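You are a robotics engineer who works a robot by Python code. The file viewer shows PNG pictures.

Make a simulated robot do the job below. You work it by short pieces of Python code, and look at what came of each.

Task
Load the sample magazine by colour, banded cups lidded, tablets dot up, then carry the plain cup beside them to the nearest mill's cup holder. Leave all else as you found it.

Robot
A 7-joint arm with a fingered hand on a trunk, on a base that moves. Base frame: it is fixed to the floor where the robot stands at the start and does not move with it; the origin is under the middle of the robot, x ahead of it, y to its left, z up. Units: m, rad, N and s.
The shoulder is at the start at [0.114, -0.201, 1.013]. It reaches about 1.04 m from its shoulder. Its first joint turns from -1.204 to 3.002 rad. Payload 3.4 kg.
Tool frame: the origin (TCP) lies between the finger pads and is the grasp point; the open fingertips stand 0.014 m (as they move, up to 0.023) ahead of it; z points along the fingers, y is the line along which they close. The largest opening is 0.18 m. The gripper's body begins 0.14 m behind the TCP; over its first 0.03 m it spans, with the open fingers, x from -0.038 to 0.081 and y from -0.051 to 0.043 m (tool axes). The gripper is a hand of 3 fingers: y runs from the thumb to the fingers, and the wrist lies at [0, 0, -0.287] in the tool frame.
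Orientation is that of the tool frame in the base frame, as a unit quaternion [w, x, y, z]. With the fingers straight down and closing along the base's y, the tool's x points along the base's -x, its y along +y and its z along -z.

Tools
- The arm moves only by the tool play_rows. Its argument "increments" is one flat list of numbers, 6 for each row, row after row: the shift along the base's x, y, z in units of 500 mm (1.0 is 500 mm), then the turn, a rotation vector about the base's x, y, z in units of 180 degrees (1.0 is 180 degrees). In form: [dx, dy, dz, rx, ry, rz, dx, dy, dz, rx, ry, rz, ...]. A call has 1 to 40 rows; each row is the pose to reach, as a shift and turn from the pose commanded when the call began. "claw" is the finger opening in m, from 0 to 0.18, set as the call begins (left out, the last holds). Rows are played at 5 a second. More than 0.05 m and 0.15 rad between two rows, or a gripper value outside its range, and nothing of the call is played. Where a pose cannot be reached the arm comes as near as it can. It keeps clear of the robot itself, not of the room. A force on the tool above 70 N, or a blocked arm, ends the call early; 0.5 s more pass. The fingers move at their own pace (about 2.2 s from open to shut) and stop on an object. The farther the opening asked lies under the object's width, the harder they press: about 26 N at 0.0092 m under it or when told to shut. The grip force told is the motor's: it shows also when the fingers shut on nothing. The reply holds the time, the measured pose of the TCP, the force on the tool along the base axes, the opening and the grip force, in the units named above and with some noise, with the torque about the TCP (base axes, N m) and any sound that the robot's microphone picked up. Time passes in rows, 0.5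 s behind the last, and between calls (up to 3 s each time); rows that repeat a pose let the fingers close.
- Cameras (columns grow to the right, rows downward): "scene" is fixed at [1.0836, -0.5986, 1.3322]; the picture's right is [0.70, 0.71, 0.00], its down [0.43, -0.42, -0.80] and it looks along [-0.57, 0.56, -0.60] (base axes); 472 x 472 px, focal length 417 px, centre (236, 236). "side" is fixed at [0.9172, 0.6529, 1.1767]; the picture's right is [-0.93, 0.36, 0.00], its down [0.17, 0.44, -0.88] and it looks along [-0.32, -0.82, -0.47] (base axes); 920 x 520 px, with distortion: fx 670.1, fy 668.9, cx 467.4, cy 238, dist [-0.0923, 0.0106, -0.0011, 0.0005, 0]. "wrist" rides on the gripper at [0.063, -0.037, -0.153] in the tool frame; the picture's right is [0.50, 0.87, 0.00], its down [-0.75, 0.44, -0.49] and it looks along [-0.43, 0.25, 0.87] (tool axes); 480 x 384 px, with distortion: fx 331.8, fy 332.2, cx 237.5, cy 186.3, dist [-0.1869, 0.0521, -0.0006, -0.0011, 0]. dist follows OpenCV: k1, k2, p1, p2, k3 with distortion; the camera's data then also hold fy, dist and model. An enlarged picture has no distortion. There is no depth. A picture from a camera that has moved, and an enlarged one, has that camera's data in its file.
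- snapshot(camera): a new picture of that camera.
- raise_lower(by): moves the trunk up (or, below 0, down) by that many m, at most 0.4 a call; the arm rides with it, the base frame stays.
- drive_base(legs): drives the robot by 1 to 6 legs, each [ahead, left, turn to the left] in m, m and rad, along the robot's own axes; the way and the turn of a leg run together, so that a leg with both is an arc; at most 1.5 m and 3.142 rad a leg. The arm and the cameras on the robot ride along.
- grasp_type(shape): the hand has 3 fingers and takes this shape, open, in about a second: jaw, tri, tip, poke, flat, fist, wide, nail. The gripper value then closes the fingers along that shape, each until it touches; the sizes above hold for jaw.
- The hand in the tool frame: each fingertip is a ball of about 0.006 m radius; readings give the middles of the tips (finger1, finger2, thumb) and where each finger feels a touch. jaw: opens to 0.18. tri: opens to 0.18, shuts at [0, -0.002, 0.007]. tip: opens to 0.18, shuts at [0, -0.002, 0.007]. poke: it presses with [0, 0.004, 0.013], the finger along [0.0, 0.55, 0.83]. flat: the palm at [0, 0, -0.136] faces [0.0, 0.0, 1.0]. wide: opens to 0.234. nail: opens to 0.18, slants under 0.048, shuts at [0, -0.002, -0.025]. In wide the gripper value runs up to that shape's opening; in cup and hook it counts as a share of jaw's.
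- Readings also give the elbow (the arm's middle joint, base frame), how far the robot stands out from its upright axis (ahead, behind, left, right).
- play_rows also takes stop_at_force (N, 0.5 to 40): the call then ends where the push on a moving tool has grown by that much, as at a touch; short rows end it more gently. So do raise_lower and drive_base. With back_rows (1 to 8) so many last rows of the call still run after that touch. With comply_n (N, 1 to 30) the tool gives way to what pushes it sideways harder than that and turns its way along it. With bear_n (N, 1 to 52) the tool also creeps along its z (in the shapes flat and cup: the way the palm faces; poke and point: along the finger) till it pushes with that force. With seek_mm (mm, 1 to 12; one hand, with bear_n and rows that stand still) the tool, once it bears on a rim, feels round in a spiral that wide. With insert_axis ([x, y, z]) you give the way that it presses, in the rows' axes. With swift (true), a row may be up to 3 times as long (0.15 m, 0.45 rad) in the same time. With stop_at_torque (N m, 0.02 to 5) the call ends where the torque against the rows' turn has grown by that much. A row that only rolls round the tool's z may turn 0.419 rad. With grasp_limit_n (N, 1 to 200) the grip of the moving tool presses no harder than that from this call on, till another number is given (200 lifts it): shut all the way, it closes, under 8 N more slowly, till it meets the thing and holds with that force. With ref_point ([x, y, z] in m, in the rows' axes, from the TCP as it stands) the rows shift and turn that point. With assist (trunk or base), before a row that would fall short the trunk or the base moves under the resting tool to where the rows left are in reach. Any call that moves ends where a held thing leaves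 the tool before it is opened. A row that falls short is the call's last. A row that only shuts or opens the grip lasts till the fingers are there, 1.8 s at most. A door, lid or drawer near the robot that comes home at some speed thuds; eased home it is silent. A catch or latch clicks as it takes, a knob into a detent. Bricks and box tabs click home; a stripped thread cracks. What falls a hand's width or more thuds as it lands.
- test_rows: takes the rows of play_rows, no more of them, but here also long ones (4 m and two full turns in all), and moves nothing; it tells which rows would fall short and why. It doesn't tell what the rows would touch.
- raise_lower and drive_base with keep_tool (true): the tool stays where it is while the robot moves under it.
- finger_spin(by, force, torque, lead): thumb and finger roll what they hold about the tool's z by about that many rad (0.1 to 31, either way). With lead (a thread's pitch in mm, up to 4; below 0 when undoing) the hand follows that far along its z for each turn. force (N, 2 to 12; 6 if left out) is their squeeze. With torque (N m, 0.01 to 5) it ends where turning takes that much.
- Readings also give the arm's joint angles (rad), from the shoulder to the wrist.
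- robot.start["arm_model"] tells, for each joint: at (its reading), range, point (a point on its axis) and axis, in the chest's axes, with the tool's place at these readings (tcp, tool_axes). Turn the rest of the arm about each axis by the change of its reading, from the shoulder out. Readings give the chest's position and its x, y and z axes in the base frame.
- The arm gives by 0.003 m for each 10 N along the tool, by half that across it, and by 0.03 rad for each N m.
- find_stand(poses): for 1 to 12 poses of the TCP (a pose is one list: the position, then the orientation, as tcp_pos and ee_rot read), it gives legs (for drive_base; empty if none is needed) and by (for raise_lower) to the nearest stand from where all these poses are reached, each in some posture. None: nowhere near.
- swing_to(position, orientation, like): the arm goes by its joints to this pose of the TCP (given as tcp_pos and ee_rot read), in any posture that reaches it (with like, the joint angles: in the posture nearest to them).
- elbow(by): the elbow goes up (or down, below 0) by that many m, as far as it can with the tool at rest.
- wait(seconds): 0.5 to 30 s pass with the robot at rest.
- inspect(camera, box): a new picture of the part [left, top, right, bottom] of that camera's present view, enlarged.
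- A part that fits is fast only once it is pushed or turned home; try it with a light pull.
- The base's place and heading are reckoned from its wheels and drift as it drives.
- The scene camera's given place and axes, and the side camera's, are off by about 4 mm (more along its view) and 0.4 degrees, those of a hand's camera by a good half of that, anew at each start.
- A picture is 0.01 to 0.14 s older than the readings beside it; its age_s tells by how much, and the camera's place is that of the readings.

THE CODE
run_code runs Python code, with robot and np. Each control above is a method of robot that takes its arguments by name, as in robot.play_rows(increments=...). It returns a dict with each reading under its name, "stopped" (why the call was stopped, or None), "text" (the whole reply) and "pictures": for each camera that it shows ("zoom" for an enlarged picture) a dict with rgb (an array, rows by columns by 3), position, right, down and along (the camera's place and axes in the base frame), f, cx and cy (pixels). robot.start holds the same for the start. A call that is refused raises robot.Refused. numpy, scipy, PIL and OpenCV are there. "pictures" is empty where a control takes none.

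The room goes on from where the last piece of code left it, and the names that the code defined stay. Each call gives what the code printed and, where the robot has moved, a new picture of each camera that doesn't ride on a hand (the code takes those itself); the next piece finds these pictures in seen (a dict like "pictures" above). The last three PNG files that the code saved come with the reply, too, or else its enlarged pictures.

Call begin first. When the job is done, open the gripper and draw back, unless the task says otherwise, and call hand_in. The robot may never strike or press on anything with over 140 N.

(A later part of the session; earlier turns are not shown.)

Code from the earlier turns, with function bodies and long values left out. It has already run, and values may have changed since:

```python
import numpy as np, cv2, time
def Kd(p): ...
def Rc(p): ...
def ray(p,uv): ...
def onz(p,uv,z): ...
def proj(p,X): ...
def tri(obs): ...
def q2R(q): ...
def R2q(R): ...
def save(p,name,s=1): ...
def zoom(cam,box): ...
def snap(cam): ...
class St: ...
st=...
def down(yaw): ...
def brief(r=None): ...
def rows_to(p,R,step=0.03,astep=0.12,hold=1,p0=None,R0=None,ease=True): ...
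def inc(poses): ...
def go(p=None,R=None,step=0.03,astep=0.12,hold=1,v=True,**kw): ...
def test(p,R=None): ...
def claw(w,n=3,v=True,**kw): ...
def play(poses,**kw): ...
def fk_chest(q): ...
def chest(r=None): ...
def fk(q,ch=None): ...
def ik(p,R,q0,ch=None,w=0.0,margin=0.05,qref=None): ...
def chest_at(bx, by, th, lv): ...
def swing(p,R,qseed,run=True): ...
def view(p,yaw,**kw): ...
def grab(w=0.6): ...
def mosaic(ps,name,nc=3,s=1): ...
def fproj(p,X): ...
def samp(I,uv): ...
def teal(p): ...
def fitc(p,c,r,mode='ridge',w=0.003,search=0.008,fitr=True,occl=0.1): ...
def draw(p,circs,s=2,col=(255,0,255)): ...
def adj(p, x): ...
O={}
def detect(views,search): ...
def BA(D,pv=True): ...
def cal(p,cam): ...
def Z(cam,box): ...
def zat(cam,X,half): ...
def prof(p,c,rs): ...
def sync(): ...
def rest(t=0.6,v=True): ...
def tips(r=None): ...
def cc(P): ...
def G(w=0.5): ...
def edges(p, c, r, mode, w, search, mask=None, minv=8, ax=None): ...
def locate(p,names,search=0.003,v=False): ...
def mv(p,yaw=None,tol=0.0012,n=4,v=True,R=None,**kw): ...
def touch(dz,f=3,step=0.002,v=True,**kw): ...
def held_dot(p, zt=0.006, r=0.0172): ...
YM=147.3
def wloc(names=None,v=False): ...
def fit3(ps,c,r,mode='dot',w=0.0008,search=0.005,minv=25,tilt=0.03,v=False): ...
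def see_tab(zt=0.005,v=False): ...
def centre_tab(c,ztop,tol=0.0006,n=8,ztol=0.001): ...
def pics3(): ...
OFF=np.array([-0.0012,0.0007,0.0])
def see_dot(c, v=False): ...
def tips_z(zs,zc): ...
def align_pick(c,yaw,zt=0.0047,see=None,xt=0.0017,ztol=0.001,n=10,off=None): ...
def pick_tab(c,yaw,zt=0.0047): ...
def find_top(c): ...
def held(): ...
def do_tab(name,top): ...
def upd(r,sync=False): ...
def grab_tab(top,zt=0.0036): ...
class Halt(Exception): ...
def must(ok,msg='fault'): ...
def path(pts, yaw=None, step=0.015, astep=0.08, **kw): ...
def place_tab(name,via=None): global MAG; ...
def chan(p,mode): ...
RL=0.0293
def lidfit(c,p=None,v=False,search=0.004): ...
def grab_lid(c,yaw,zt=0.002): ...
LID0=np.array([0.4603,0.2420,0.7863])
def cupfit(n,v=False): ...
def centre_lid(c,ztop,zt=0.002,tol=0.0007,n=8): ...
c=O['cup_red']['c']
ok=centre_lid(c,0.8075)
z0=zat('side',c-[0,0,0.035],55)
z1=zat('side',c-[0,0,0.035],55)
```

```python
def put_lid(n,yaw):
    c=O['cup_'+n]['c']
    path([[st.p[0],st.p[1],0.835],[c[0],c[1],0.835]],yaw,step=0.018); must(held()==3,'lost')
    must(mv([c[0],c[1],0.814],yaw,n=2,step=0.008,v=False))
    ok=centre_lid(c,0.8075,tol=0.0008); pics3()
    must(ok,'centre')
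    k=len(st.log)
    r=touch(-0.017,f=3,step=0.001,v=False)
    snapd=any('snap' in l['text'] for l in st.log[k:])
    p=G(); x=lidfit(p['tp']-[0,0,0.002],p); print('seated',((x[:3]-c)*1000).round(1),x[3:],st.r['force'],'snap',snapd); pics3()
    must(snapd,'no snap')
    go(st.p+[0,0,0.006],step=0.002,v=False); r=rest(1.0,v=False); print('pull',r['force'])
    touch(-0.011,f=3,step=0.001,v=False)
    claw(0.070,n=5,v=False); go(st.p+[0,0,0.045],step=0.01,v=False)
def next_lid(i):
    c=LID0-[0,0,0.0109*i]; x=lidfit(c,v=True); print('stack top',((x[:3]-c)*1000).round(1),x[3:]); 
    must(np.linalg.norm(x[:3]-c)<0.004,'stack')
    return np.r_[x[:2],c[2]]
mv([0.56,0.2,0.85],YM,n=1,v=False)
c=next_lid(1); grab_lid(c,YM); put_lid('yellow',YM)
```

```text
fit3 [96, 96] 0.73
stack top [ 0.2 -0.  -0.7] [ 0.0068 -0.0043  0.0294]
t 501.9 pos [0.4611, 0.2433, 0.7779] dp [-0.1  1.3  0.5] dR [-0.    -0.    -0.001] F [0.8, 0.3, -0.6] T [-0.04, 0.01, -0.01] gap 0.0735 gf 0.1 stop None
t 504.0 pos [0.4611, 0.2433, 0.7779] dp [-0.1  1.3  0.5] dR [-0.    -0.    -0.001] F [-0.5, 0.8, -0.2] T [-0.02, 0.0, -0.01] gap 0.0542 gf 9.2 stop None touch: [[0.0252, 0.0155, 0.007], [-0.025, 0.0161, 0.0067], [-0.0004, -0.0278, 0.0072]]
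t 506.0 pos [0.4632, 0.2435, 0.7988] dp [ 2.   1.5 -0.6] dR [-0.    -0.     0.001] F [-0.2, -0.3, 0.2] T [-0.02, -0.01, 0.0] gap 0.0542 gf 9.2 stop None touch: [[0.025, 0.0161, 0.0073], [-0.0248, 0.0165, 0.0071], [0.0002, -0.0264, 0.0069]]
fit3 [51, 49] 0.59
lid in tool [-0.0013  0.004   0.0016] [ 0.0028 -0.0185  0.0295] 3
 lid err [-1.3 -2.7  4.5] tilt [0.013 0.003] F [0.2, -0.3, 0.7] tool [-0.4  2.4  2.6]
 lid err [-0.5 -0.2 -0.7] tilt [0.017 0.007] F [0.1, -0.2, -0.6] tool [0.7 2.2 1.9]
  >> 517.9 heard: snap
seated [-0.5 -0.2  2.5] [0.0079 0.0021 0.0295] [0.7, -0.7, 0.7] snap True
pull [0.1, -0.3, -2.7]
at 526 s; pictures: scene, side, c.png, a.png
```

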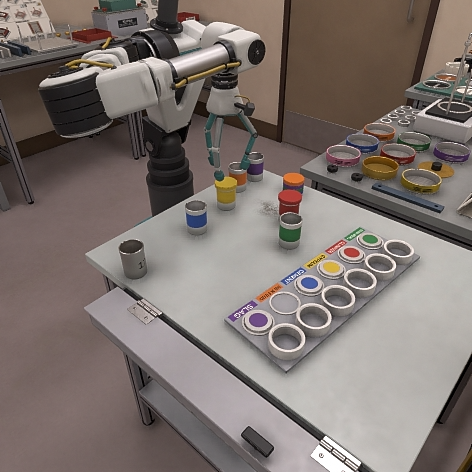

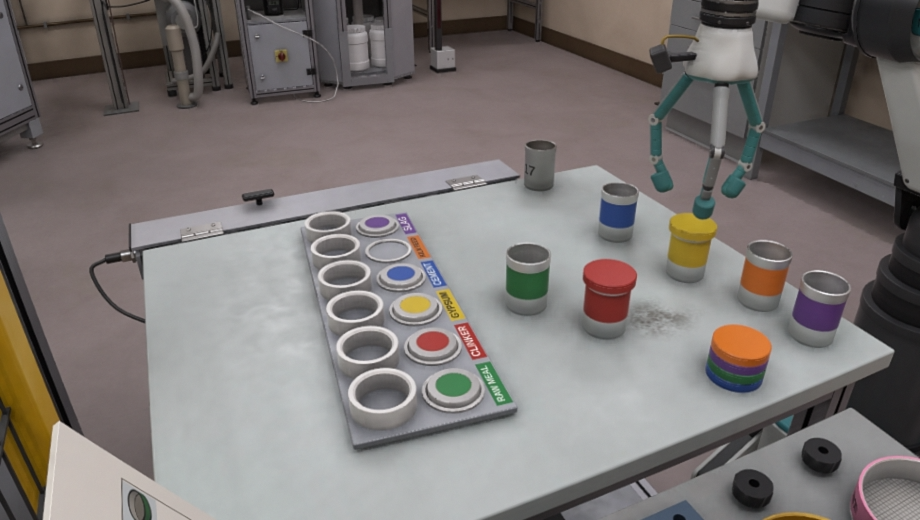

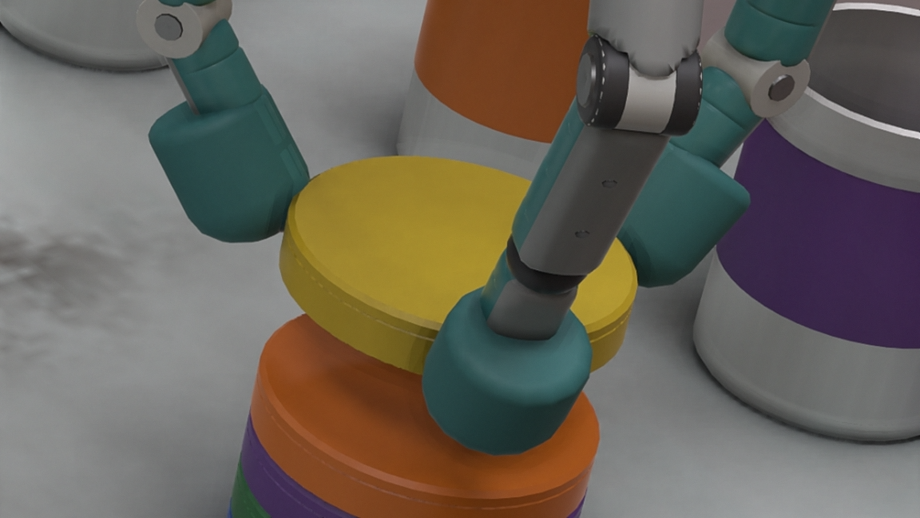

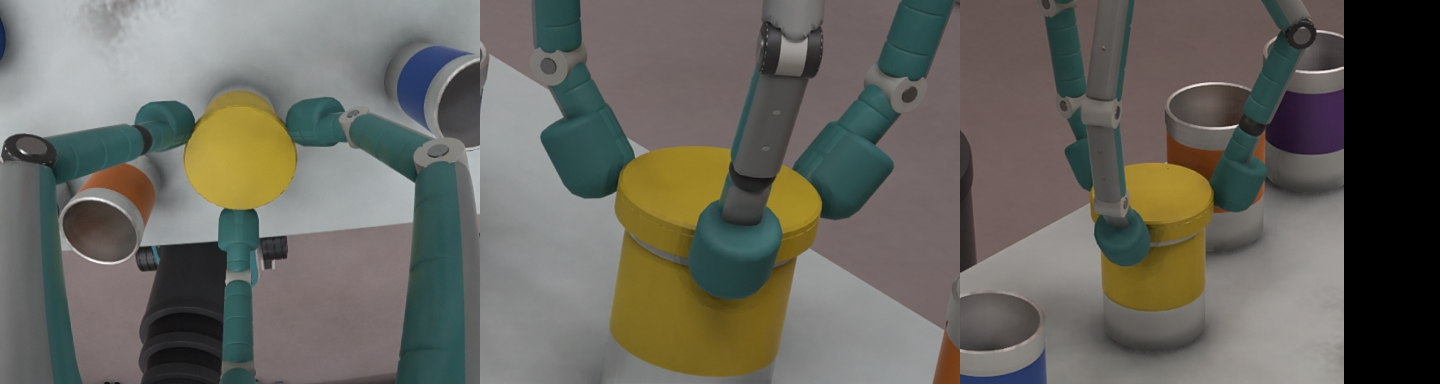

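```python
mv([0.54,0.18,0.85],YM,n=1,v=False)
c=next_lid(2); grab_lid(c,YM); put_lid('orange',115)
mv([0.54,0.18,0.85],YM,n=1,v=False)
c=next_lid(3); grab_lid(c,YM); put_lid('purple',185)
```

```text
fit3 [94, 62] 0.73
stack top [-0.4 -0.5 -0.5] [ 0.0076 -0.001   0.0293]
t 535.0 pos [0.4611, 0.2417, 0.7669] dp [0.5 0.2 0.4] dR [ 0.001  0.002 -0.001] F [-0.6, 1.5, 0.2] T [-0.03, 0.02, 0.0] gap 0.0735 gf 0.0 stop None
t 537.2 pos [0.461, 0.2416, 0.7669] dp [0.4 0.1 0.4] dR [-0.001  0.004 -0.001] F [-0.7, 0.7, 0.0] T [0.02, 0.0, -0.01] gap 0.0543 gf 9.1 stop None touch: [[0.0252, 0.0152, 0.0071], [-0.0253, 0.0152, 0.0065], [-0.0003, -0.0275, 0.0069]]
t 539.3 pos [0.4612, 0.2413, 0.7891] dp [ 0.6 -0.2  0.6] dR [ 0.001  0.002 -0.001] F [-0.3, 0.1, 0.5] T [0.02, 0.02, -0.01] gap 0.0545 gf 8.8 stop None touch: [[0.0251, 0.0151, 0.0069], [-0.0258, 0.0165, 0.007], [0.0003, -0.0287, 0.0065]]
fit3 [52, 43] 0.63
lid in tool [-0.0013  0.0026  0.0028] [ 0.0052 -0.0125  0.0295] 3
 lid err [ 0.7 -1.9  3.2] tilt [ 0.011 -0.002] F [0.8, 0.6, -0.4] tool [0.8 0.8 2.6]
 lid err [-1.4  0.7  0.6] tilt [0.016 0.004] F [-0.1, -0.2, 0.3] tool [-0.4  2.2  2.1]
 lid err [ 0.3 -1.1  1.2] tilt [ 0.016 -0.003] F [-0.1, -0.1, 0.2] tool [1.1 1.5 1.7]
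 lid err [0.6 1.5 0.2] tilt [0.014 0.022] F [-0.1, 0.4, 0.3] tool [ 0.7 -0.1  3. ]
 lid err [ 0.1 -0.1 -0. ] tilt [0.009 0.011] F [0.0, -0.4, -0.3] tool [0.9 0.9 2.5]
  >> 553.6 heard: snap
seated [-0.2  0.   2.6] [0.0057 0.0054 0.0297] [0.6, -0.7, 1.4] snap True
pull [-0.3, -0.5, -1.7]
fit3 [95, 71] 0.72
stack top [-0.2 -0.4 -0.7] [ 0.0072 -0.0021  0.0293]
t 571.6 pos [0.4608, 0.2415, 0.7553] dp [ 0.  -0.1 -0.3] dR [-0.005 -0.003  0.003] F [0.0, -0.5, 0.4] T [0.01, 0.01, 0.0] gap 0.0746 gf 0.2 stop None
t 573.8 pos [0.4604, 0.2421, 0.7553] dp [-0.4  0.5 -0.3] dR [-0.002 -0.001  0.001] F [0.0, 0.0, 0.0] T [0.01, -0.01, 0.02] gap 0.0549 gf 8.6 stop None touch: [[0.0249, 0.0147, 0.0065], [-0.0249, 0.0152, 0.0075], [0.0002, -0.0285, 0.0066]]
t 575.8 pos [0.4593, 0.2412, 0.7785] dp [-1.5 -0.4  0.9] dR [-0.002 -0.001  0.001] F [-0.7, 1.2, -0.6] T [-0.03, 0.02, -0.02] gap 0.0549 gf 9.2 stop None touch: [[0.0251, 0.0149, 0.0065], [-0.025, 0.0164, 0.0073], [0.0002, -0.0278, 0.0066]]
fit3 [52, 40] 0.6
lid in tool [0.0011 0.0007 0.002 ] [ 0.002  -0.0102  0.0294] 3
 lid err [ 0.8 -1.   4.6] tilt [0.011 0.005] F [-0.8, -1.1, -0.3] tool [0.5 1.  1.1]
 lid err [ 0.5 -0.5 -1.3] tilt [0.011 0.005] F [0.1, -0.1, -0.3] tool [-0.2  0.7  1.5]
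seated [ 0.1 -1.8  9.8] [ 0.0093 -0.0104  0.029 ] [-0.4, -0.8, 1.9] snap False
Traceback (most recent call last):
  File "code55", line 5, in <module>
    c=next_lid(3); grab_lid(c,YM); put_lid('purple',185)
                                   ~~~~~~~^^^^^^^^^^^^^^
  File "code54", line 12, in put_lid
    must(snapd,'no snap')
    ~~~~^^^^^^^^^^^^^^^^^
  File "code43", line 4, in must
    if not ok: raise Halt(msg)
               ^^^^^^^^^^^^^^^
Halt: no snap
at 586 s; pictures: scene, side, c.png, a.png
```

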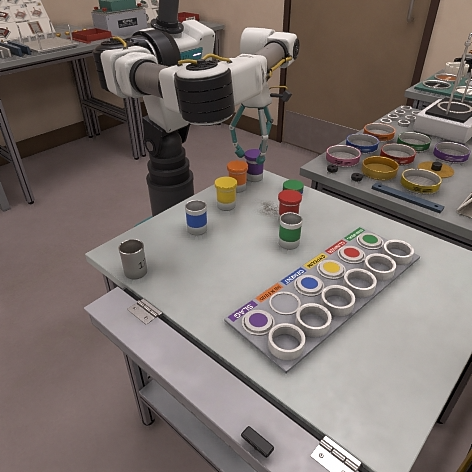

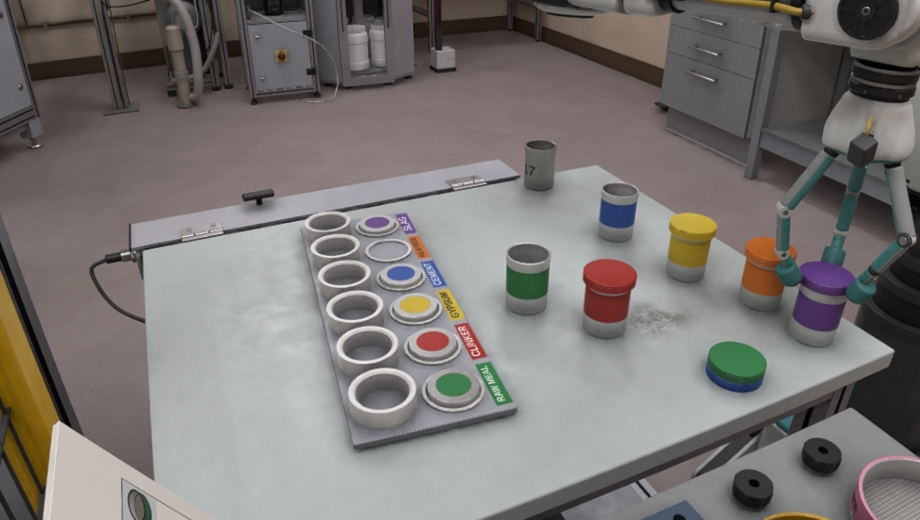

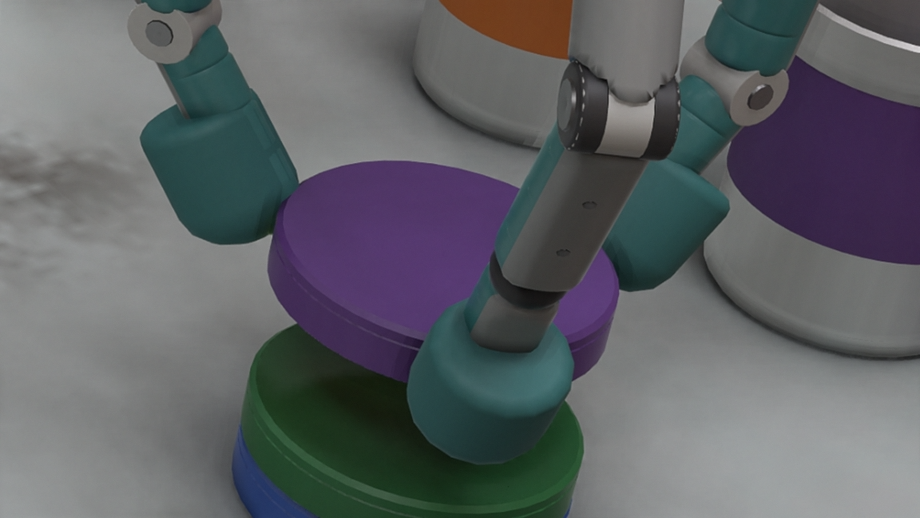

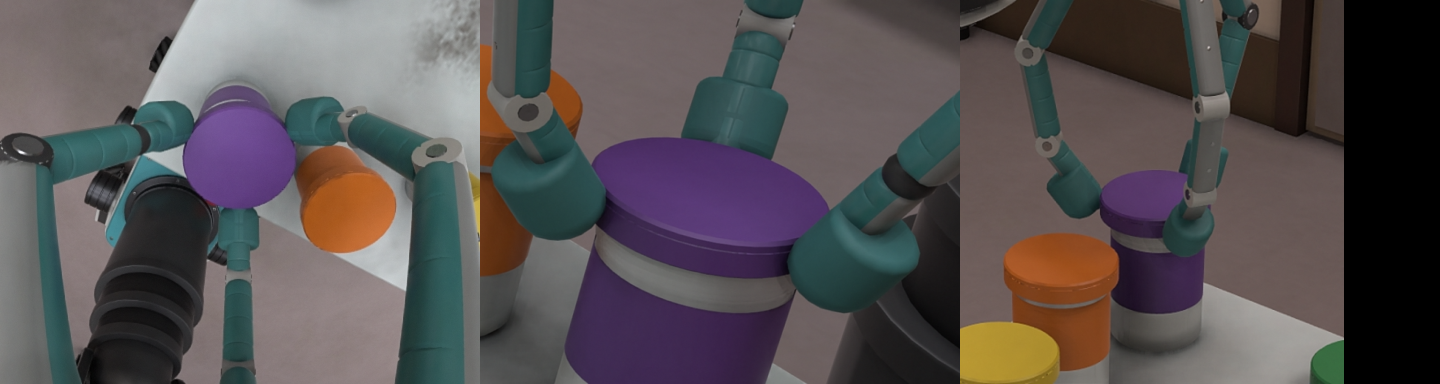

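```python
def seat_lid(n,tries=5):
    c=O['cup_'+n]['c']
    for t in range(tries):
        k=len(st.log)
        r=touch(-0.017,f=3,step=0.001,v=False)
        snapd=any('snap' in l['text'] for l in st.log[k:])
        p=G(); x=lidfit(p['tp']-[0,0,0.002],p); e=x[:3]-c; print('seated',(e*1000).round(1),x[3:],st.r['force'],'snap',snapd); pics3()
        if snapd: break
        go(st.p+[-0.6*e[0],-0.6*e[1],0.003],step=0.002,v=False)
    must(snapd,'no snap')
    go(st.p+[0,0,0.006],step=0.002,v=False); r=rest(1.0,v=False); print('pull',r['force'])
    touch(-0.011,f=3,step=0.001,v=False)
    claw(0.070,n=5,v=False); go(st.p+[0,0,0.045],step=0.01,v=False)
def put_lid(n,yaw):
    c=O['cup_'+n]['c']
    path([[st.p[0],st.p[1],0.835],[c[0],c[1],0.835]],yaw,step=0.018); must(held()==3,'lost')
    must(mv([c[0],c[1],0.814],yaw,n=2,step=0.008,v=False))
    ok=centre_lid(c,0.8075,tol=0.0009); pics3()
    must(ok,'centre'); seat_lid(n)
go(st.p+[0,0.001,0.004],step=0.002,v=False)
centre_lid(O['cup_purple']['c'],0.807); seat_lid('purple')
```

```text
lid err [-0.5 -0.1 -4. ] tilt [ 0.011 -0.001] F [-0.2, 0.1, 0.6] tool [0.1 0.2 1.5]
 lid err [ 0.1 -0.2  0.3] tilt [ 0.01  -0.002] F [0.2, -0.2, 0.4] tool [-0.4  0.1  1. ]
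  >> 592.6 heard: snap
seated [0.3 0.3 2.8] [0.0113 0.0131 0.029 ] [-1.5, -0.2, 1.3] snap True
pull [0.5, 0.3, -1.5]
at 602 s; pictures: scene, side, a.png
```

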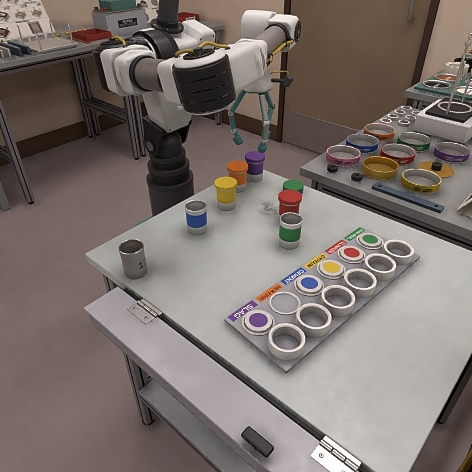

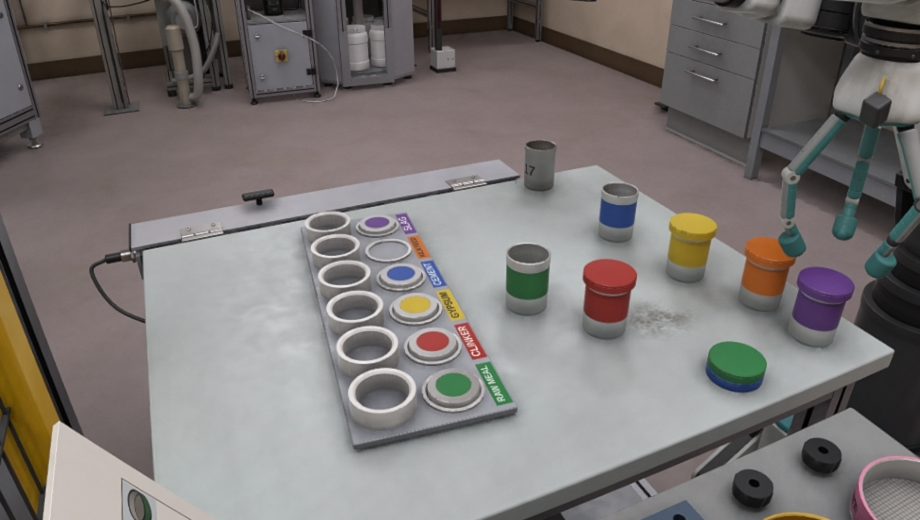

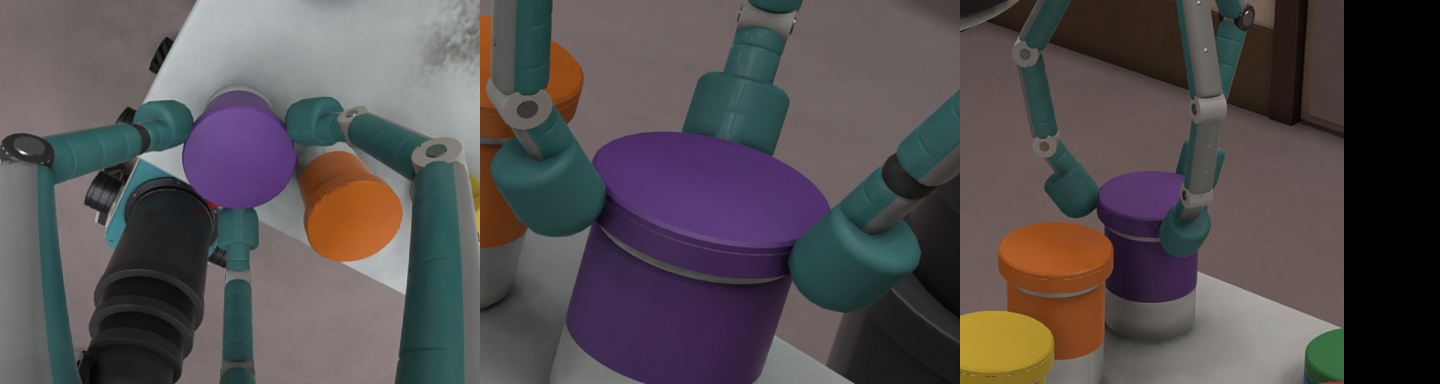

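```python
mv([0.52,0.2,0.85],YM,n=1,v=False)
c=LID0-[0,0,0.0109*4]; grab_lid(c,YM); put_lid('green',160)
c=LID0-[0,0,0.0109*5]
mv([0.52,0.2,0.85],YM,n=1,v=False,claw=0.074); 
zs=zat('side',c,45); p=G(); x=fit3([zs,p],c,RL,('col',c),0.0006,0.004,minv=12,v=True); print(x,c)
must(mv([c[0],c[1],0.84],YM,n=1,v=False)); must(mv([c[0],c[1],0.755],YM,n=3,tol=0.002))
r=touch(-0.026,f=2.5)
claw(0.03,n=7,grasp_limit_n=9); go(st.p+[0,0,0.022],step=0.004)
p=G(); c1=p['tp']-[0,0,0.002]; zs=zat('side',c1,45); x=fit3([zs,p],c1,RL,('col',c1),0.0006,0.004,minv=12,v=True); print(p['tp']-x[:3],x[3:]); save(zs,'c.png')
```

```text
t 610.6 pos [0.4596, 0.2417, 0.7447] dp [-1.4 -0.3  0. ] dR [ 0.004 -0.001  0.001] F [-0.1, 0.2, -0.3] T [0.02, 0.01, -0.01] gap 0.0734 gf 0.1 stop None
t 612.8 pos [0.4599, 0.2418, 0.7446] dp [-1.1 -0.2 -0.1] dR [ 0.004 -0.001  0.003] F [-0.4, 0.2, -0.4] T [0.02, -0.01, -0.01] gap 0.0546 gf 9.5 stop None touch: [[0.025, 0.0148, 0.0068], [-0.0261, 0.0158, 0.0068], [-0.0003, -0.0284, 0.0072]]
t 614.8 pos [0.4602, 0.2425, 0.7675] dp [-0.8  0.5  0.8] dR [ 0.004 -0.001  0.003] F [-0.9, -0.1, -0.1] T [0.01, -0.01, 0.0] gap 0.0546 gf 9.0 stop None touch: [[0.0252, 0.015, 0.007], [-0.026, 0.0162, 0.0071], [-0.0002, -0.0283, 0.0073]]
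fit3 [50, 38] 0.49
lid in tool [0.0002 0.0018 0.0026] [ 0.0031 -0.0069  0.0294] 3
 lid err [-0.6 -1.6  3.6] tilt [0.001 0.005] F [0.1, -0.4, -0.8] tool [0.5 1.1 2.1]
 lid err [-0.4 -0.3  0.2] tilt [0.004 0.007] F [0.1, 0.5, -0.4] tool [0.6 1.4 1.7]
  >> 627.7 heard: snap
seated [0.5 1.4 2.9] [0.0083 0.014  0.029 ] [-1.9, 0.6, 2.2] snap True
pull [-0.8, 0.3, -1.7]
fit3 [96, 96] 0.53
[0.4599 0.2417 0.7308 0.007  0.0074 0.0291] [0.4603 0.242  0.7318]
t 642.7 pos [0.4616, 0.2429, 0.7547] dp [ 1.3  0.9 -0.3] dR [-0.002 -0.001 -0.001] F [-0.5, 0.9, -0.2] T [0.0, 0.01, 0.01] gap 0.0739 gf 0.0 stop None
t 645.6 pos [0.4626, 0.2422, 0.7341] dp [2.3 0.2 0. ] dR [-0.002  0.001 -0.001] F [0.1, 0.5, 1.6] T [-0.01, 0.1, -0.02] gap 0.0738 gf 0.2 stop stopped in row 12: the force on the tool changed by as much as was asked; the commanded pose now lies on the row's line, as far along as the tool got touch: [-, [-0.0391, 0.0226, 0.015], -]
t 648.3 pos [0.4626, 0.2422, 0.7339] dp [ 2.3  0.2 -0.2] dR [-0.002  0.001 -0.001] F [0.0, 0.0, 1.3] T [-0.01, 0.02, 0.01] gap 0.0538 gf 8.5 stop None touch: [[0.0246, 0.0147, 0.0069], [-0.0268, 0.0155, 0.0081], [0.0003, -0.0266, 0.0068]]
t 650.3 pos [0.4614, 0.2423, 0.7557] dp [ 1.1  0.3 -0.4] dR [-0.002 -0.001 -0.001] F [0.1, 0.3, 0.3] T [0.0, 0.0, -0.02] gap 0.054 gf 8.9 stop None touch: [[0.0245, 0.0152, 0.0072], [-0.0264, 0.0158, 0.0069], [0.0002, -0.0269, 0.0063]]
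fit3 [55, 73] 0.8
[0.0023 0.0026 0.0045] [0.0018 0.0064 0.0291]
at 651 s; pictures: scene, side, a.png, c.png
```

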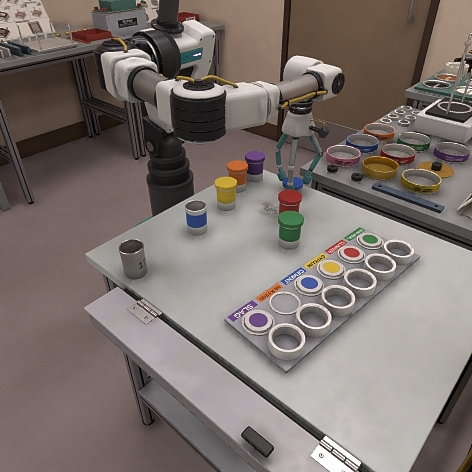

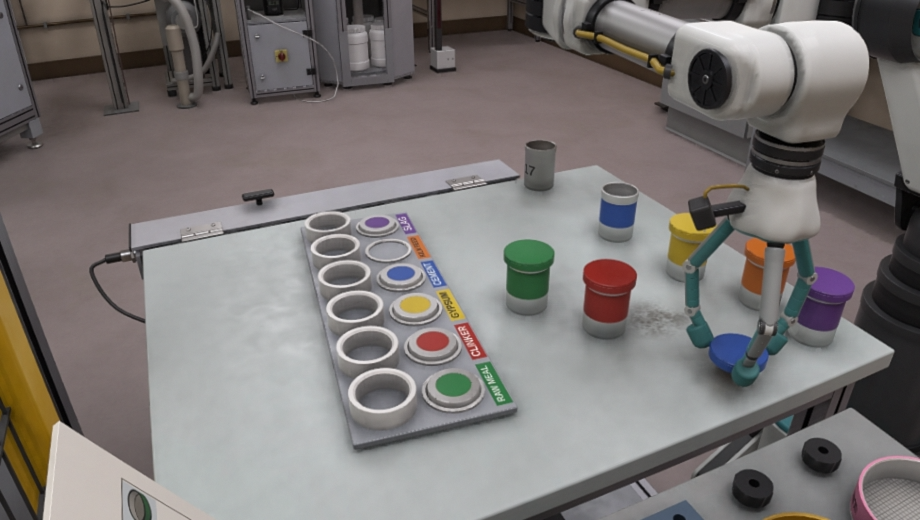

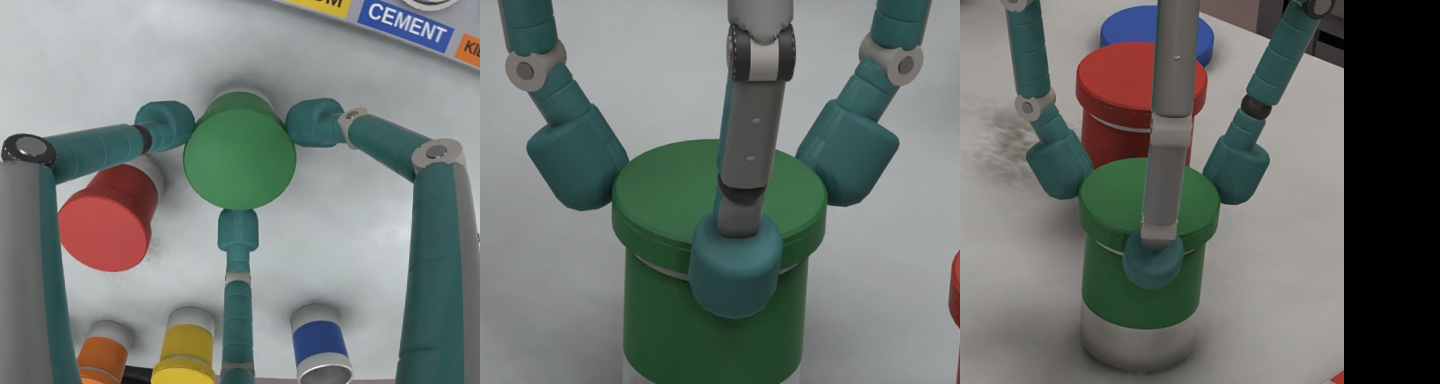

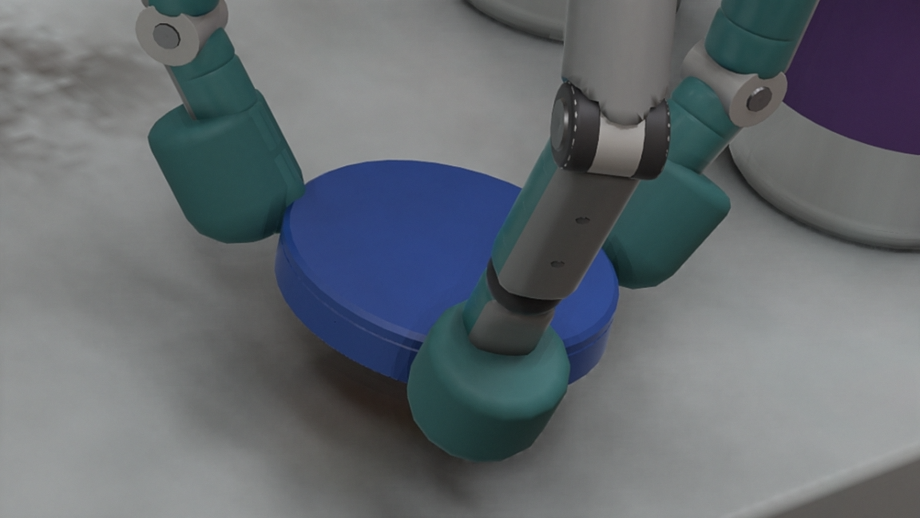

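```python
put_lid('blue',YM)
```

```text
lid err [-1.8 -1.4  3.4] tilt [-0.004 -0.002] F [0.8, 0.1, -0.5] tool [-0.   2.5  4.2]
 lid err [ 0.1 -0.2 -0.2] tilt [-0.003 -0.001] F [-0.1, 0.4, 0.6] tool [-0.5  3.   2.6]
  >> 664.1 heard: snap
seated [0.4 0.1 2.4] [0.0081 0.006  0.0294] [-1.0, 0.2, 2.1] snap True
pull [0.3, 0.2, -1.7]
at 673 s; pictures: scene, side, a.png
```

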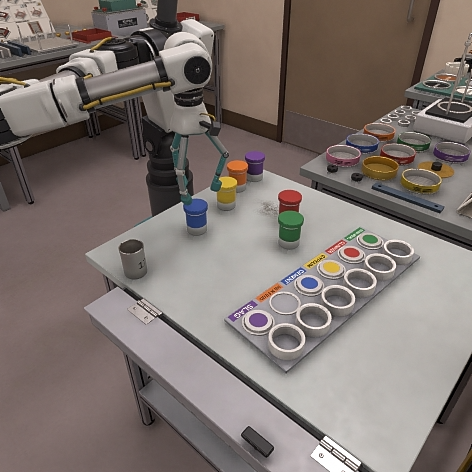

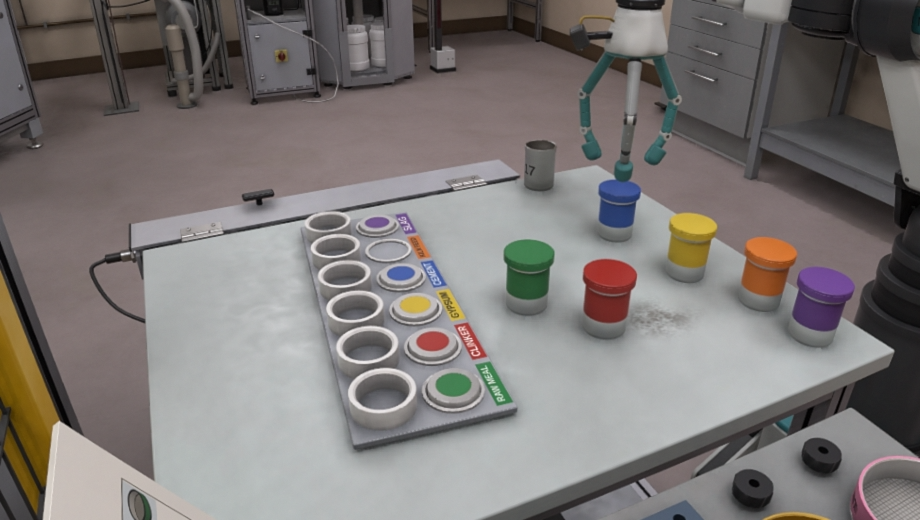

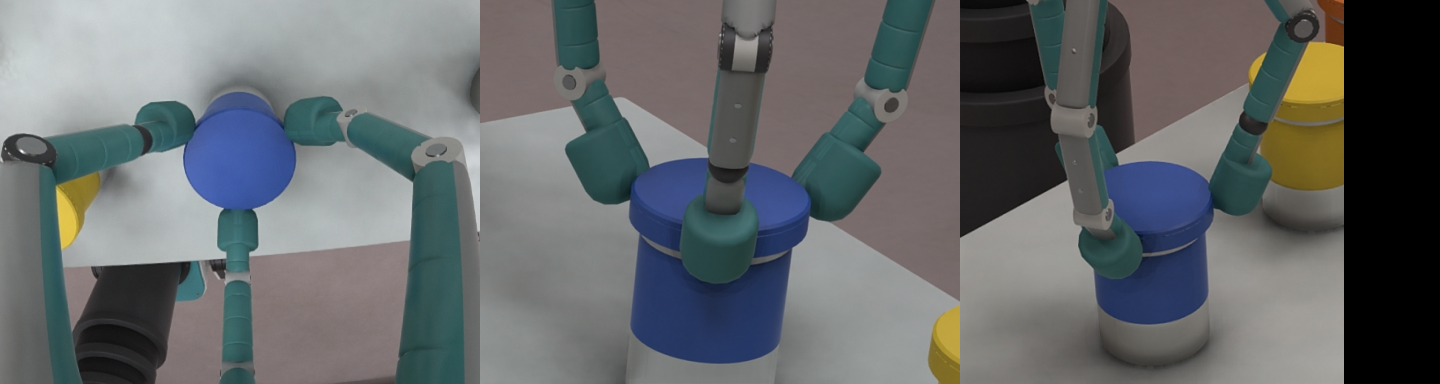

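```python
YC=117.3; ZL=0.7956
def grab_cup(n,yaw):
    c=np.r_[O['cup_'+n]['c'][:2],ZL]; x=lidfit(c,v=True); print('cup at',((x[:3]-c)*1000).round(1))
    must(np.linalg.norm(x[:3]-c)<0.005,'cup'); c[:2]=x[:2]
    R=down(yaw); tgt=c-R.apply([0,0.001,-0.017])
    must(mv(np.r_[tgt[:2],0.85],yaw,n=1,v=False,claw=0.076))
    must(mv(np.r_[tgt[:2],0.82],yaw,n=3,v=False,step=0.015,tol=0.002))
    r=go(tgt,step=0.005,v=False,stop_at_force=3); must(not r['stopped'],'touched')
    must(mv(tgt,yaw,tol=0.002,n=3,v=False))
    r=claw(0.03,n=7,grasp_limit_n=13,v=False)
    r=go(st.p+[0,0,0.02],step=0.005)
    must(held()==3,'grip')
def put_cup(n,via=[]):
    s=O['sock_'+n]['c']
    path([[st.p[0],st.p[1],0.828]]+via+[[s[0]-0.07,s[1],0.83],[s[0],s[1],0.828]],YC,step=0.02); must(held()==3,'lost')
    must(mv([s[0],s[1],0.818],YC,n=2,v=False,step=0.008))
    for i in range(6):
        p=G(); x=lidfit(p['tp']+[0,0,0.017],p); bot=x[:3]-0.0746*np.array([x[3]*0.5,x[4]*0.5,1]); e=np.r_[s[:2],0.759]-bot
        print(' cup err',(-e*1000).round(1),x[3:5].round(3),st.r['force'])
        if np.linalg.norm(e[:2])<0.0012: break
        go(st.p+np.r_[(0.8 if i==0 else 0.5)*e[:2],0.5*e[2]],v=False,step=0.004,stop_at_force=4)
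    save(zat('side',s+[0,0,0.02],60),'c.png')
    r=touch(-0.036,f=5,step=0.002)
    p=G(); x=lidfit(p['tp']+[0,0,0.017],p); e=x[:3]-np.r_[s[:2],0.8068]; print(' down',(e*1000).round(1),x[3:5].round(3),st.r['force']); pics3()
    must(abs(e[2])<0.002,'not down')
    claw(0.074,n=5,v=False); r=go(st.p+[0,0,0.055],step=0.01,v=False,stop_at_force=4); must(not r['stopped'],'caught')
    must(mv([s[0]-0.1,s[1],0.86],n=1,v=False))
    x=lidfit(np.r_[s[:2],0.8068]); print(' final',((x[:3]-np.r_[s[:2],0.8068])*1000).round(1),x[3:5].round(3))
mv([0.5,-0.02,0.86],160,n=1,v=False); mv([0.66,0.15,0.87],160,n=1,v=False)
grab_cup('green',160); put_cup('green')
```

```text
fit3 [65, 89] 0.64
cup at [-0.6  0.1 -0.2]
t 687.1 pos [0.6093, 0.0443, 0.7973] dp [ 1.3  0.7 -1.3] dR [ 0.001  0.004 -0.001] F [-0.7, -0.2, -1.5] T [0.01, 0.01, -0.01] gap 0.0474 gf 13.3 stop None touch: [[0.022, 0.0119, 0.0064], [-0.0218, 0.0132, 0.0073], [0.0003, -0.024, 0.0056]]
 cup err [-0.8  0.1  2.1] [ 0.001 -0.006] [0.2, -0.2, -3.2]
t 698.1 pos [0.8197, 0.167, 0.7893] dp [2.1 0.5 0. ] dR [0.001 0.002 0.003] F [-0.2, 0.0, -0.6] T [0.01, 0.02, 0.05] gap 0.0475 gf 13.9 stop stopped in row 18: the force on the tool changed by as much as was asked; the commanded pose now lies on the row's line, as far along as the tool got touch: [[0.0224, 0.0115, 0.0061], [-0.022, 0.0119, 0.0075], [-0.0001, -0.0235, 0.0064]]
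 down [ 0.2  0.8 -0.4] [ 0.003 -0.005] [0.4, 0.2, -0.1]
 final [ 0.   0.7 -0.5] [ 0.001 -0.001]
at 705 s; pictures: scene, side, c.png, a.png
```

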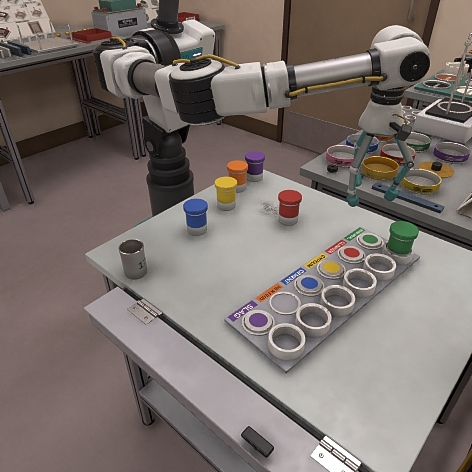

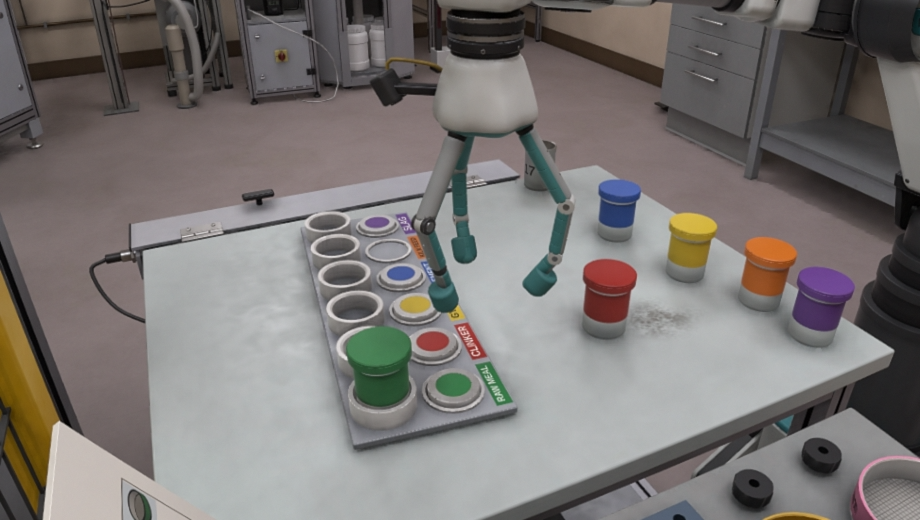

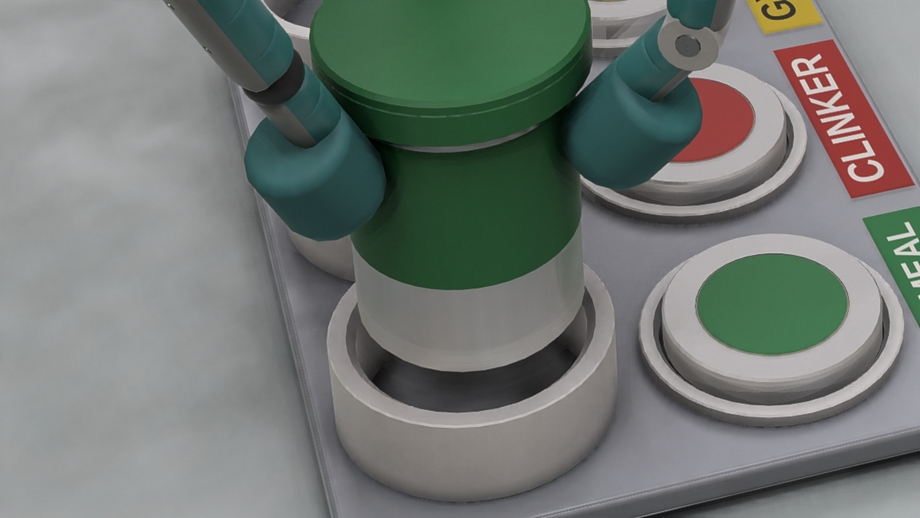

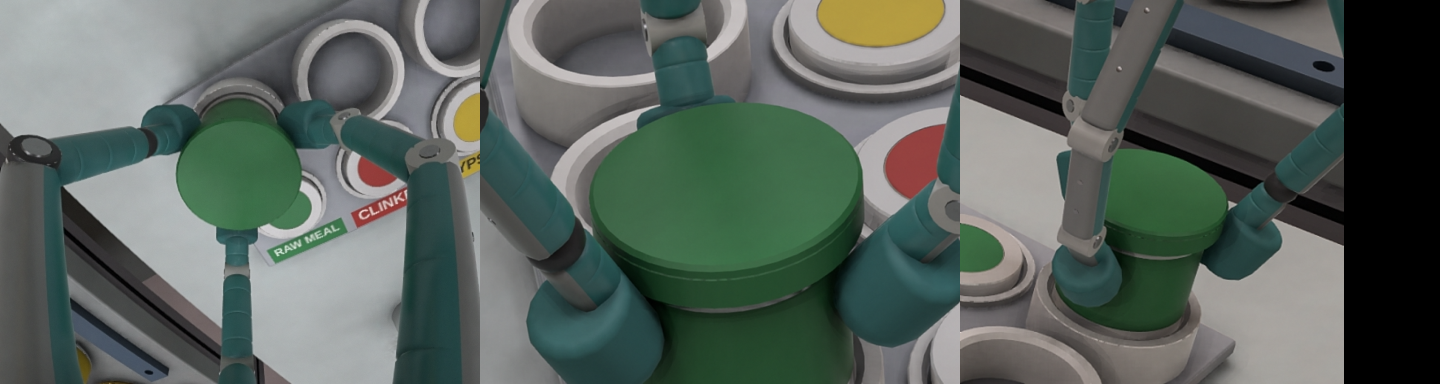

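```python
grab_cup('red',YC); put_cup('red')
mv([0.55,0.08,0.86],YM,n=1,v=False)
grab_cup('yellow',YM); put_cup('yellow',via=[[0.48,0.06,0.828]])
```

```text
fit3 [94, 88] 0.61
cup at [-0.9 -0.5 -0.3]
t 716.5 pos [0.5471, 0.115, 0.7985] dp [ 1.5 -2.7 -0.1] dR [0.001 0.002 0.   ] F [-0.1, 0.1, -3.1] T [0.02, 0.01, 0.0] gap 0.0467 gf 12.7 stop None touch: [[0.021, 0.0128, 0.0068], [-0.0219, 0.0131, 0.0067], [-0.0004, -0.0243, 0.006]]
 cup err [-0.5 -0.5  2.4] [-0.01   0.003] [-0.1, -0.6, -1.9]
t 726.7 pos [0.8134, 0.0917, 0.7885] dp [-0.7 -1.1  0. ] dR [0.001 0.002 0.   ] F [1.6, -0.5, 0.4] T [0.03, -0.01, 0.04] gap 0.0482 gf 13.0 stop stopped in row 18: the force on the tool changed by as much as was asked; the commanded pose now lies on the row's line, as far along as the tool got touch: [[0.0205, 0.0109, 0.0062], [-0.0219, 0.012, 0.0058], [0.0002, -0.0255, 0.0046]]
 down [-0.5 -0.4 -0.5] [ 0.    -0.001] [0.7, 0.5, 0.7]
 final [-0.3 -0.4 -0.4] [-0.001  0.001]
fit3 [96, 94] 0.68
cup at [-0.6 -0.4 -0.2]
t 747.6 pos [0.3829, 0.0541, 0.798] dp [-0.2  0.3 -0.6] dR [ 0.003 -0.003  0.003] F [0.5, 0.1, -1.3] T [0.01, 0.01, 0.03] gap 0.0464 gf 13.0 stop None touch: [[0.021, 0.0129, 0.0069], [-0.0217, 0.013, 0.0064], [0.0004, -0.0234, 0.0057]]
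 cup err [-0.1  0.4  1.6] [0.002 0.004] [0.2, 0.5, -2.7]
t 759.6 pos [0.8102, 0.0191, 0.7892] dp [-0.3  0.2  0. ] dR [-0.001 -0.002  0.   ] F [1.6, -1.9, 0.7] T [0.03, -0.03, 0.03] gap 0.0458 gf 12.4 stop stopped in row 18: the force on the tool changed by as much as was asked; the commanded pose now lies on the row's line, as far along as the tool got touch: [[0.0209, 0.0124, 0.0057], [-0.0214, 0.012, 0.0067], [-0.0003, -0.026, 0.007]]
 down [-0.6  0.4 -0.3] [0.001 0.003] [0.7, -1.2, 0.6]
 final [-0.3  0.2 -0.4] [0.001 0.003]
at 767 s; pictures: scene, side, c.png, a.png
```

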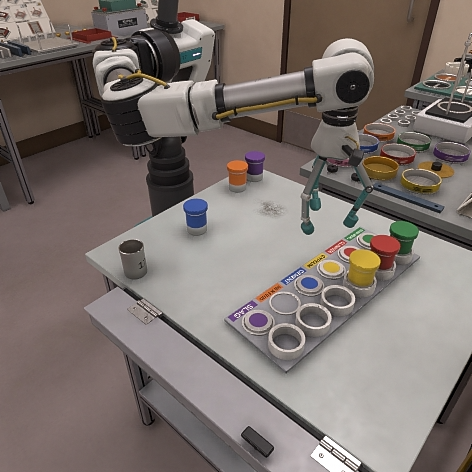

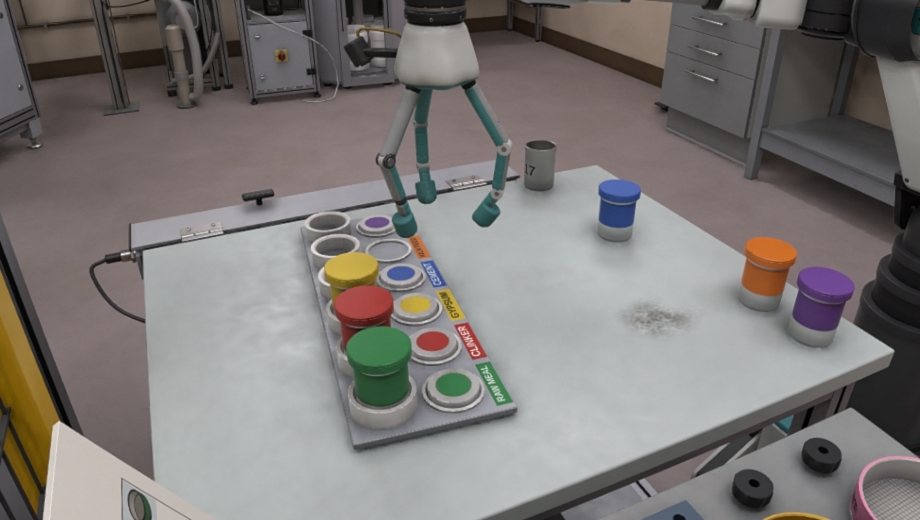

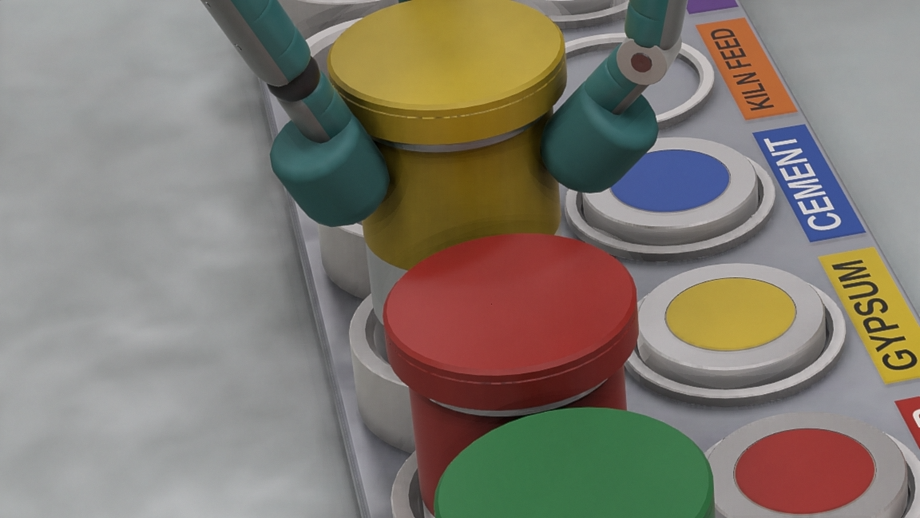

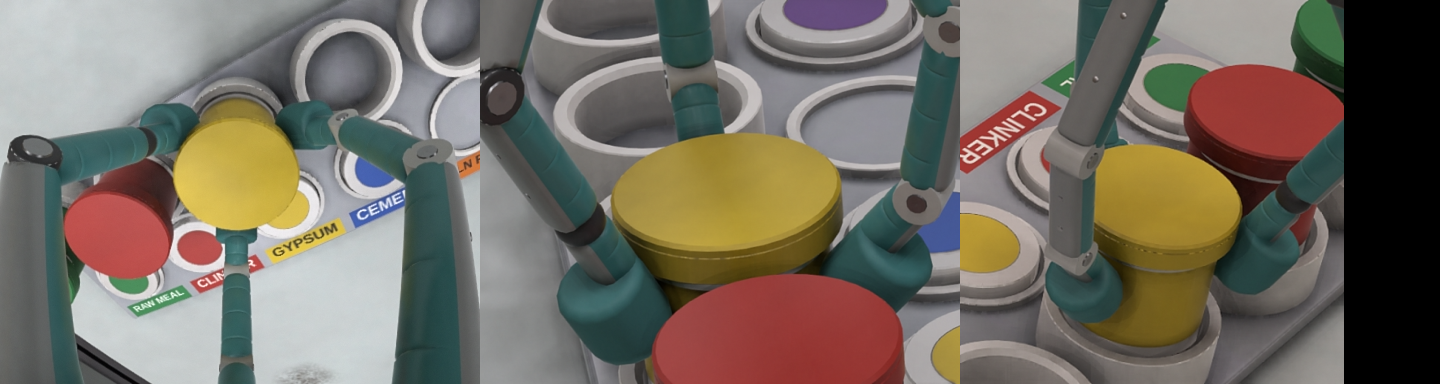

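```python
mv([0.56,0.06,0.87],YC,n=1,v=False)
grab_cup('blue',YC); put_cup('blue')
mv([0.52,0.06,0.87],125,n=1,v=False)
grab_cup('orange',125); put_cup('orange',via=[[0.42,0.10,0.828]])
mv([0.52,0.1,0.87],YM,n=1,v=False)
grab_cup('purple',YM); put_cup('purple',via=[[0.45,0.15,0.828]])
```

```text
fit3 [59, 89] 0.59
cup at [ 0.5 -1.2  0.1]
t 781.0 pos [0.4109, -0.0755, 0.7973] dp [-0.8 -0.6 -1.3] dR [ 0.004 -0.    -0.004] F [0.3, -0.1, -2.7] T [-0.04, 0.01, -0.01] gap 0.0461 gf 13.4 stop None touch: [[0.0222, 0.013, 0.0074], [-0.0221, 0.0133, 0.0066], [0.0001, -0.0243, 0.006]]
 cup err [-1.1 -1.6  1.9] [-0.002 -0.003] [-0.9, -0.7, -1.0]
 cup err [-0.1 -0.4  1.5] [-0.002 -0.003] [0.2, 0.1, -2.1]
t 793.9 pos [0.8067, -0.0548, 0.787] dp [-1.2 -1.   0. ] dR [0.005 0.001 0.005] F [0.0, 1.4, 0.1] T [0.0, 0.01, 0.0] gap 0.0467 gf 12.6 stop stopped in row 18: the force on the tool changed by as much as was asked; the commanded pose now lies on the row's line, as far along as the tool got touch: [[0.022, 0.0119, 0.0069], [-0.0224, 0.0117, 0.0075], [0.0002, -0.025, 0.0057]]
 down [-0.4 -0.4 -0.3] [ 0.001 -0.001] [0.0, 0.2, 0.5]
 final [-0.2 -0.2 -0.4] [0.001 0.006]
fit3 [95, 87] 0.46
cup at [-0.8  0.4  0.1]
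t 815.2 pos [0.3379, 0.1424, 0.7997] dp [-0.4 -0.6  1.1] dR [0.001 0.002 0.001] F [-0.4, 0.3, -2.0] T [-0.01, 0.02, 0.0] gap 0.0471 gf 12.9 stop None touch: [[0.021, 0.0128, 0.0071], [-0.0227, 0.0128, 0.0069], [0.0006, -0.0241, 0.0045]]
 cup err [-0.9 -1.   0.3] [-0.008  0.001] [0.2, 0.0, -2.0]
 cup err [-0.1 -0.5 -0.1] [-0.001 -0.002] [-0.2, 0.4, -1.7]
t 829.2 pos [0.8038, -0.1295, 0.7898] dp [-0.3 -1.3  0. ] dR [ 0.003  0.005 -0.002] F [1.7, -0.3, 0.6] T [-0.03, -0.08, -0.04] gap 0.0469 gf 12.8 stop stopped in row 17: the force on the tool changed by as much as was asked; the commanded pose now lies on the row's line, as far along as the tool got touch: [[0.0212, 0.0117, 0.0058], [-0.0231, 0.0119, 0.0055], [-0.0005, -0.0261, 0.0068]]
 down [-0.6  0.3 -0.5] [0.002 0.005] [2.4, 0.8, 0.1]
 final [-0.5  0.3 -0.5] [0.002 0.007]
fit3 [94, 48] 0.57
cup at [-0.8 -1.1 -0.5]
t 852.0 pos [0.33, 0.221, 0.7976] dp [-0.6 -0.3 -1. ] dR [-0.005 -0.003 -0.001] F [0.4, 0.3, -1.4] T [-0.02, 0.01, 0.0] gap 0.0467 gf 12.7 stop None touch: [[0.0235, 0.0122, 0.0069], [-0.0213, 0.0128, 0.0076], [0.0004, -0.0246, 0.0056]]
 cup err [ 0.3 -2.1  1.1] [-0.005  0.003] [-0.3, 0.1, -1.7]
 cup err [-0.5  1.1 -0.4] [-0.005  0.003] [0.6, -0.3, -1.9]
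 cup err [-0.7  1.3 -0.4] [-0.006  0.002] [-0.2, 0.5, -0.8]
 cup err [ 0.4 -1.1 -0.5] [0.002 0.005] [0.1, 0.2, -1.8]
t 869.4 pos [0.7987, -0.2008, 0.7906] dp [-1.6  1.7  0. ] dR [-0.004  0.005  0.   ] F [1.4, 0.1, 0.1] T [0.02, 0.0, -0.03] gap 0.0468 gf 13.1 stop stopped in row 17: the force on the tool changed by as much as was asked; the commanded pose now lies on the row's line, as far along as the tool got touch: [[0.0224, 0.0118, 0.0055], [-0.0212, 0.0133, 0.0057], [0.0004, -0.0262, 0.0052]]
 down [-0.8  0.  -0.4] [-0.     0.008] [2.2, 0.6, -0.4]
 final [-0.6 -0.1 -0.5] [0.003 0.01 ]
at 877 s; pictures: scene, side, c.png, a.png
```

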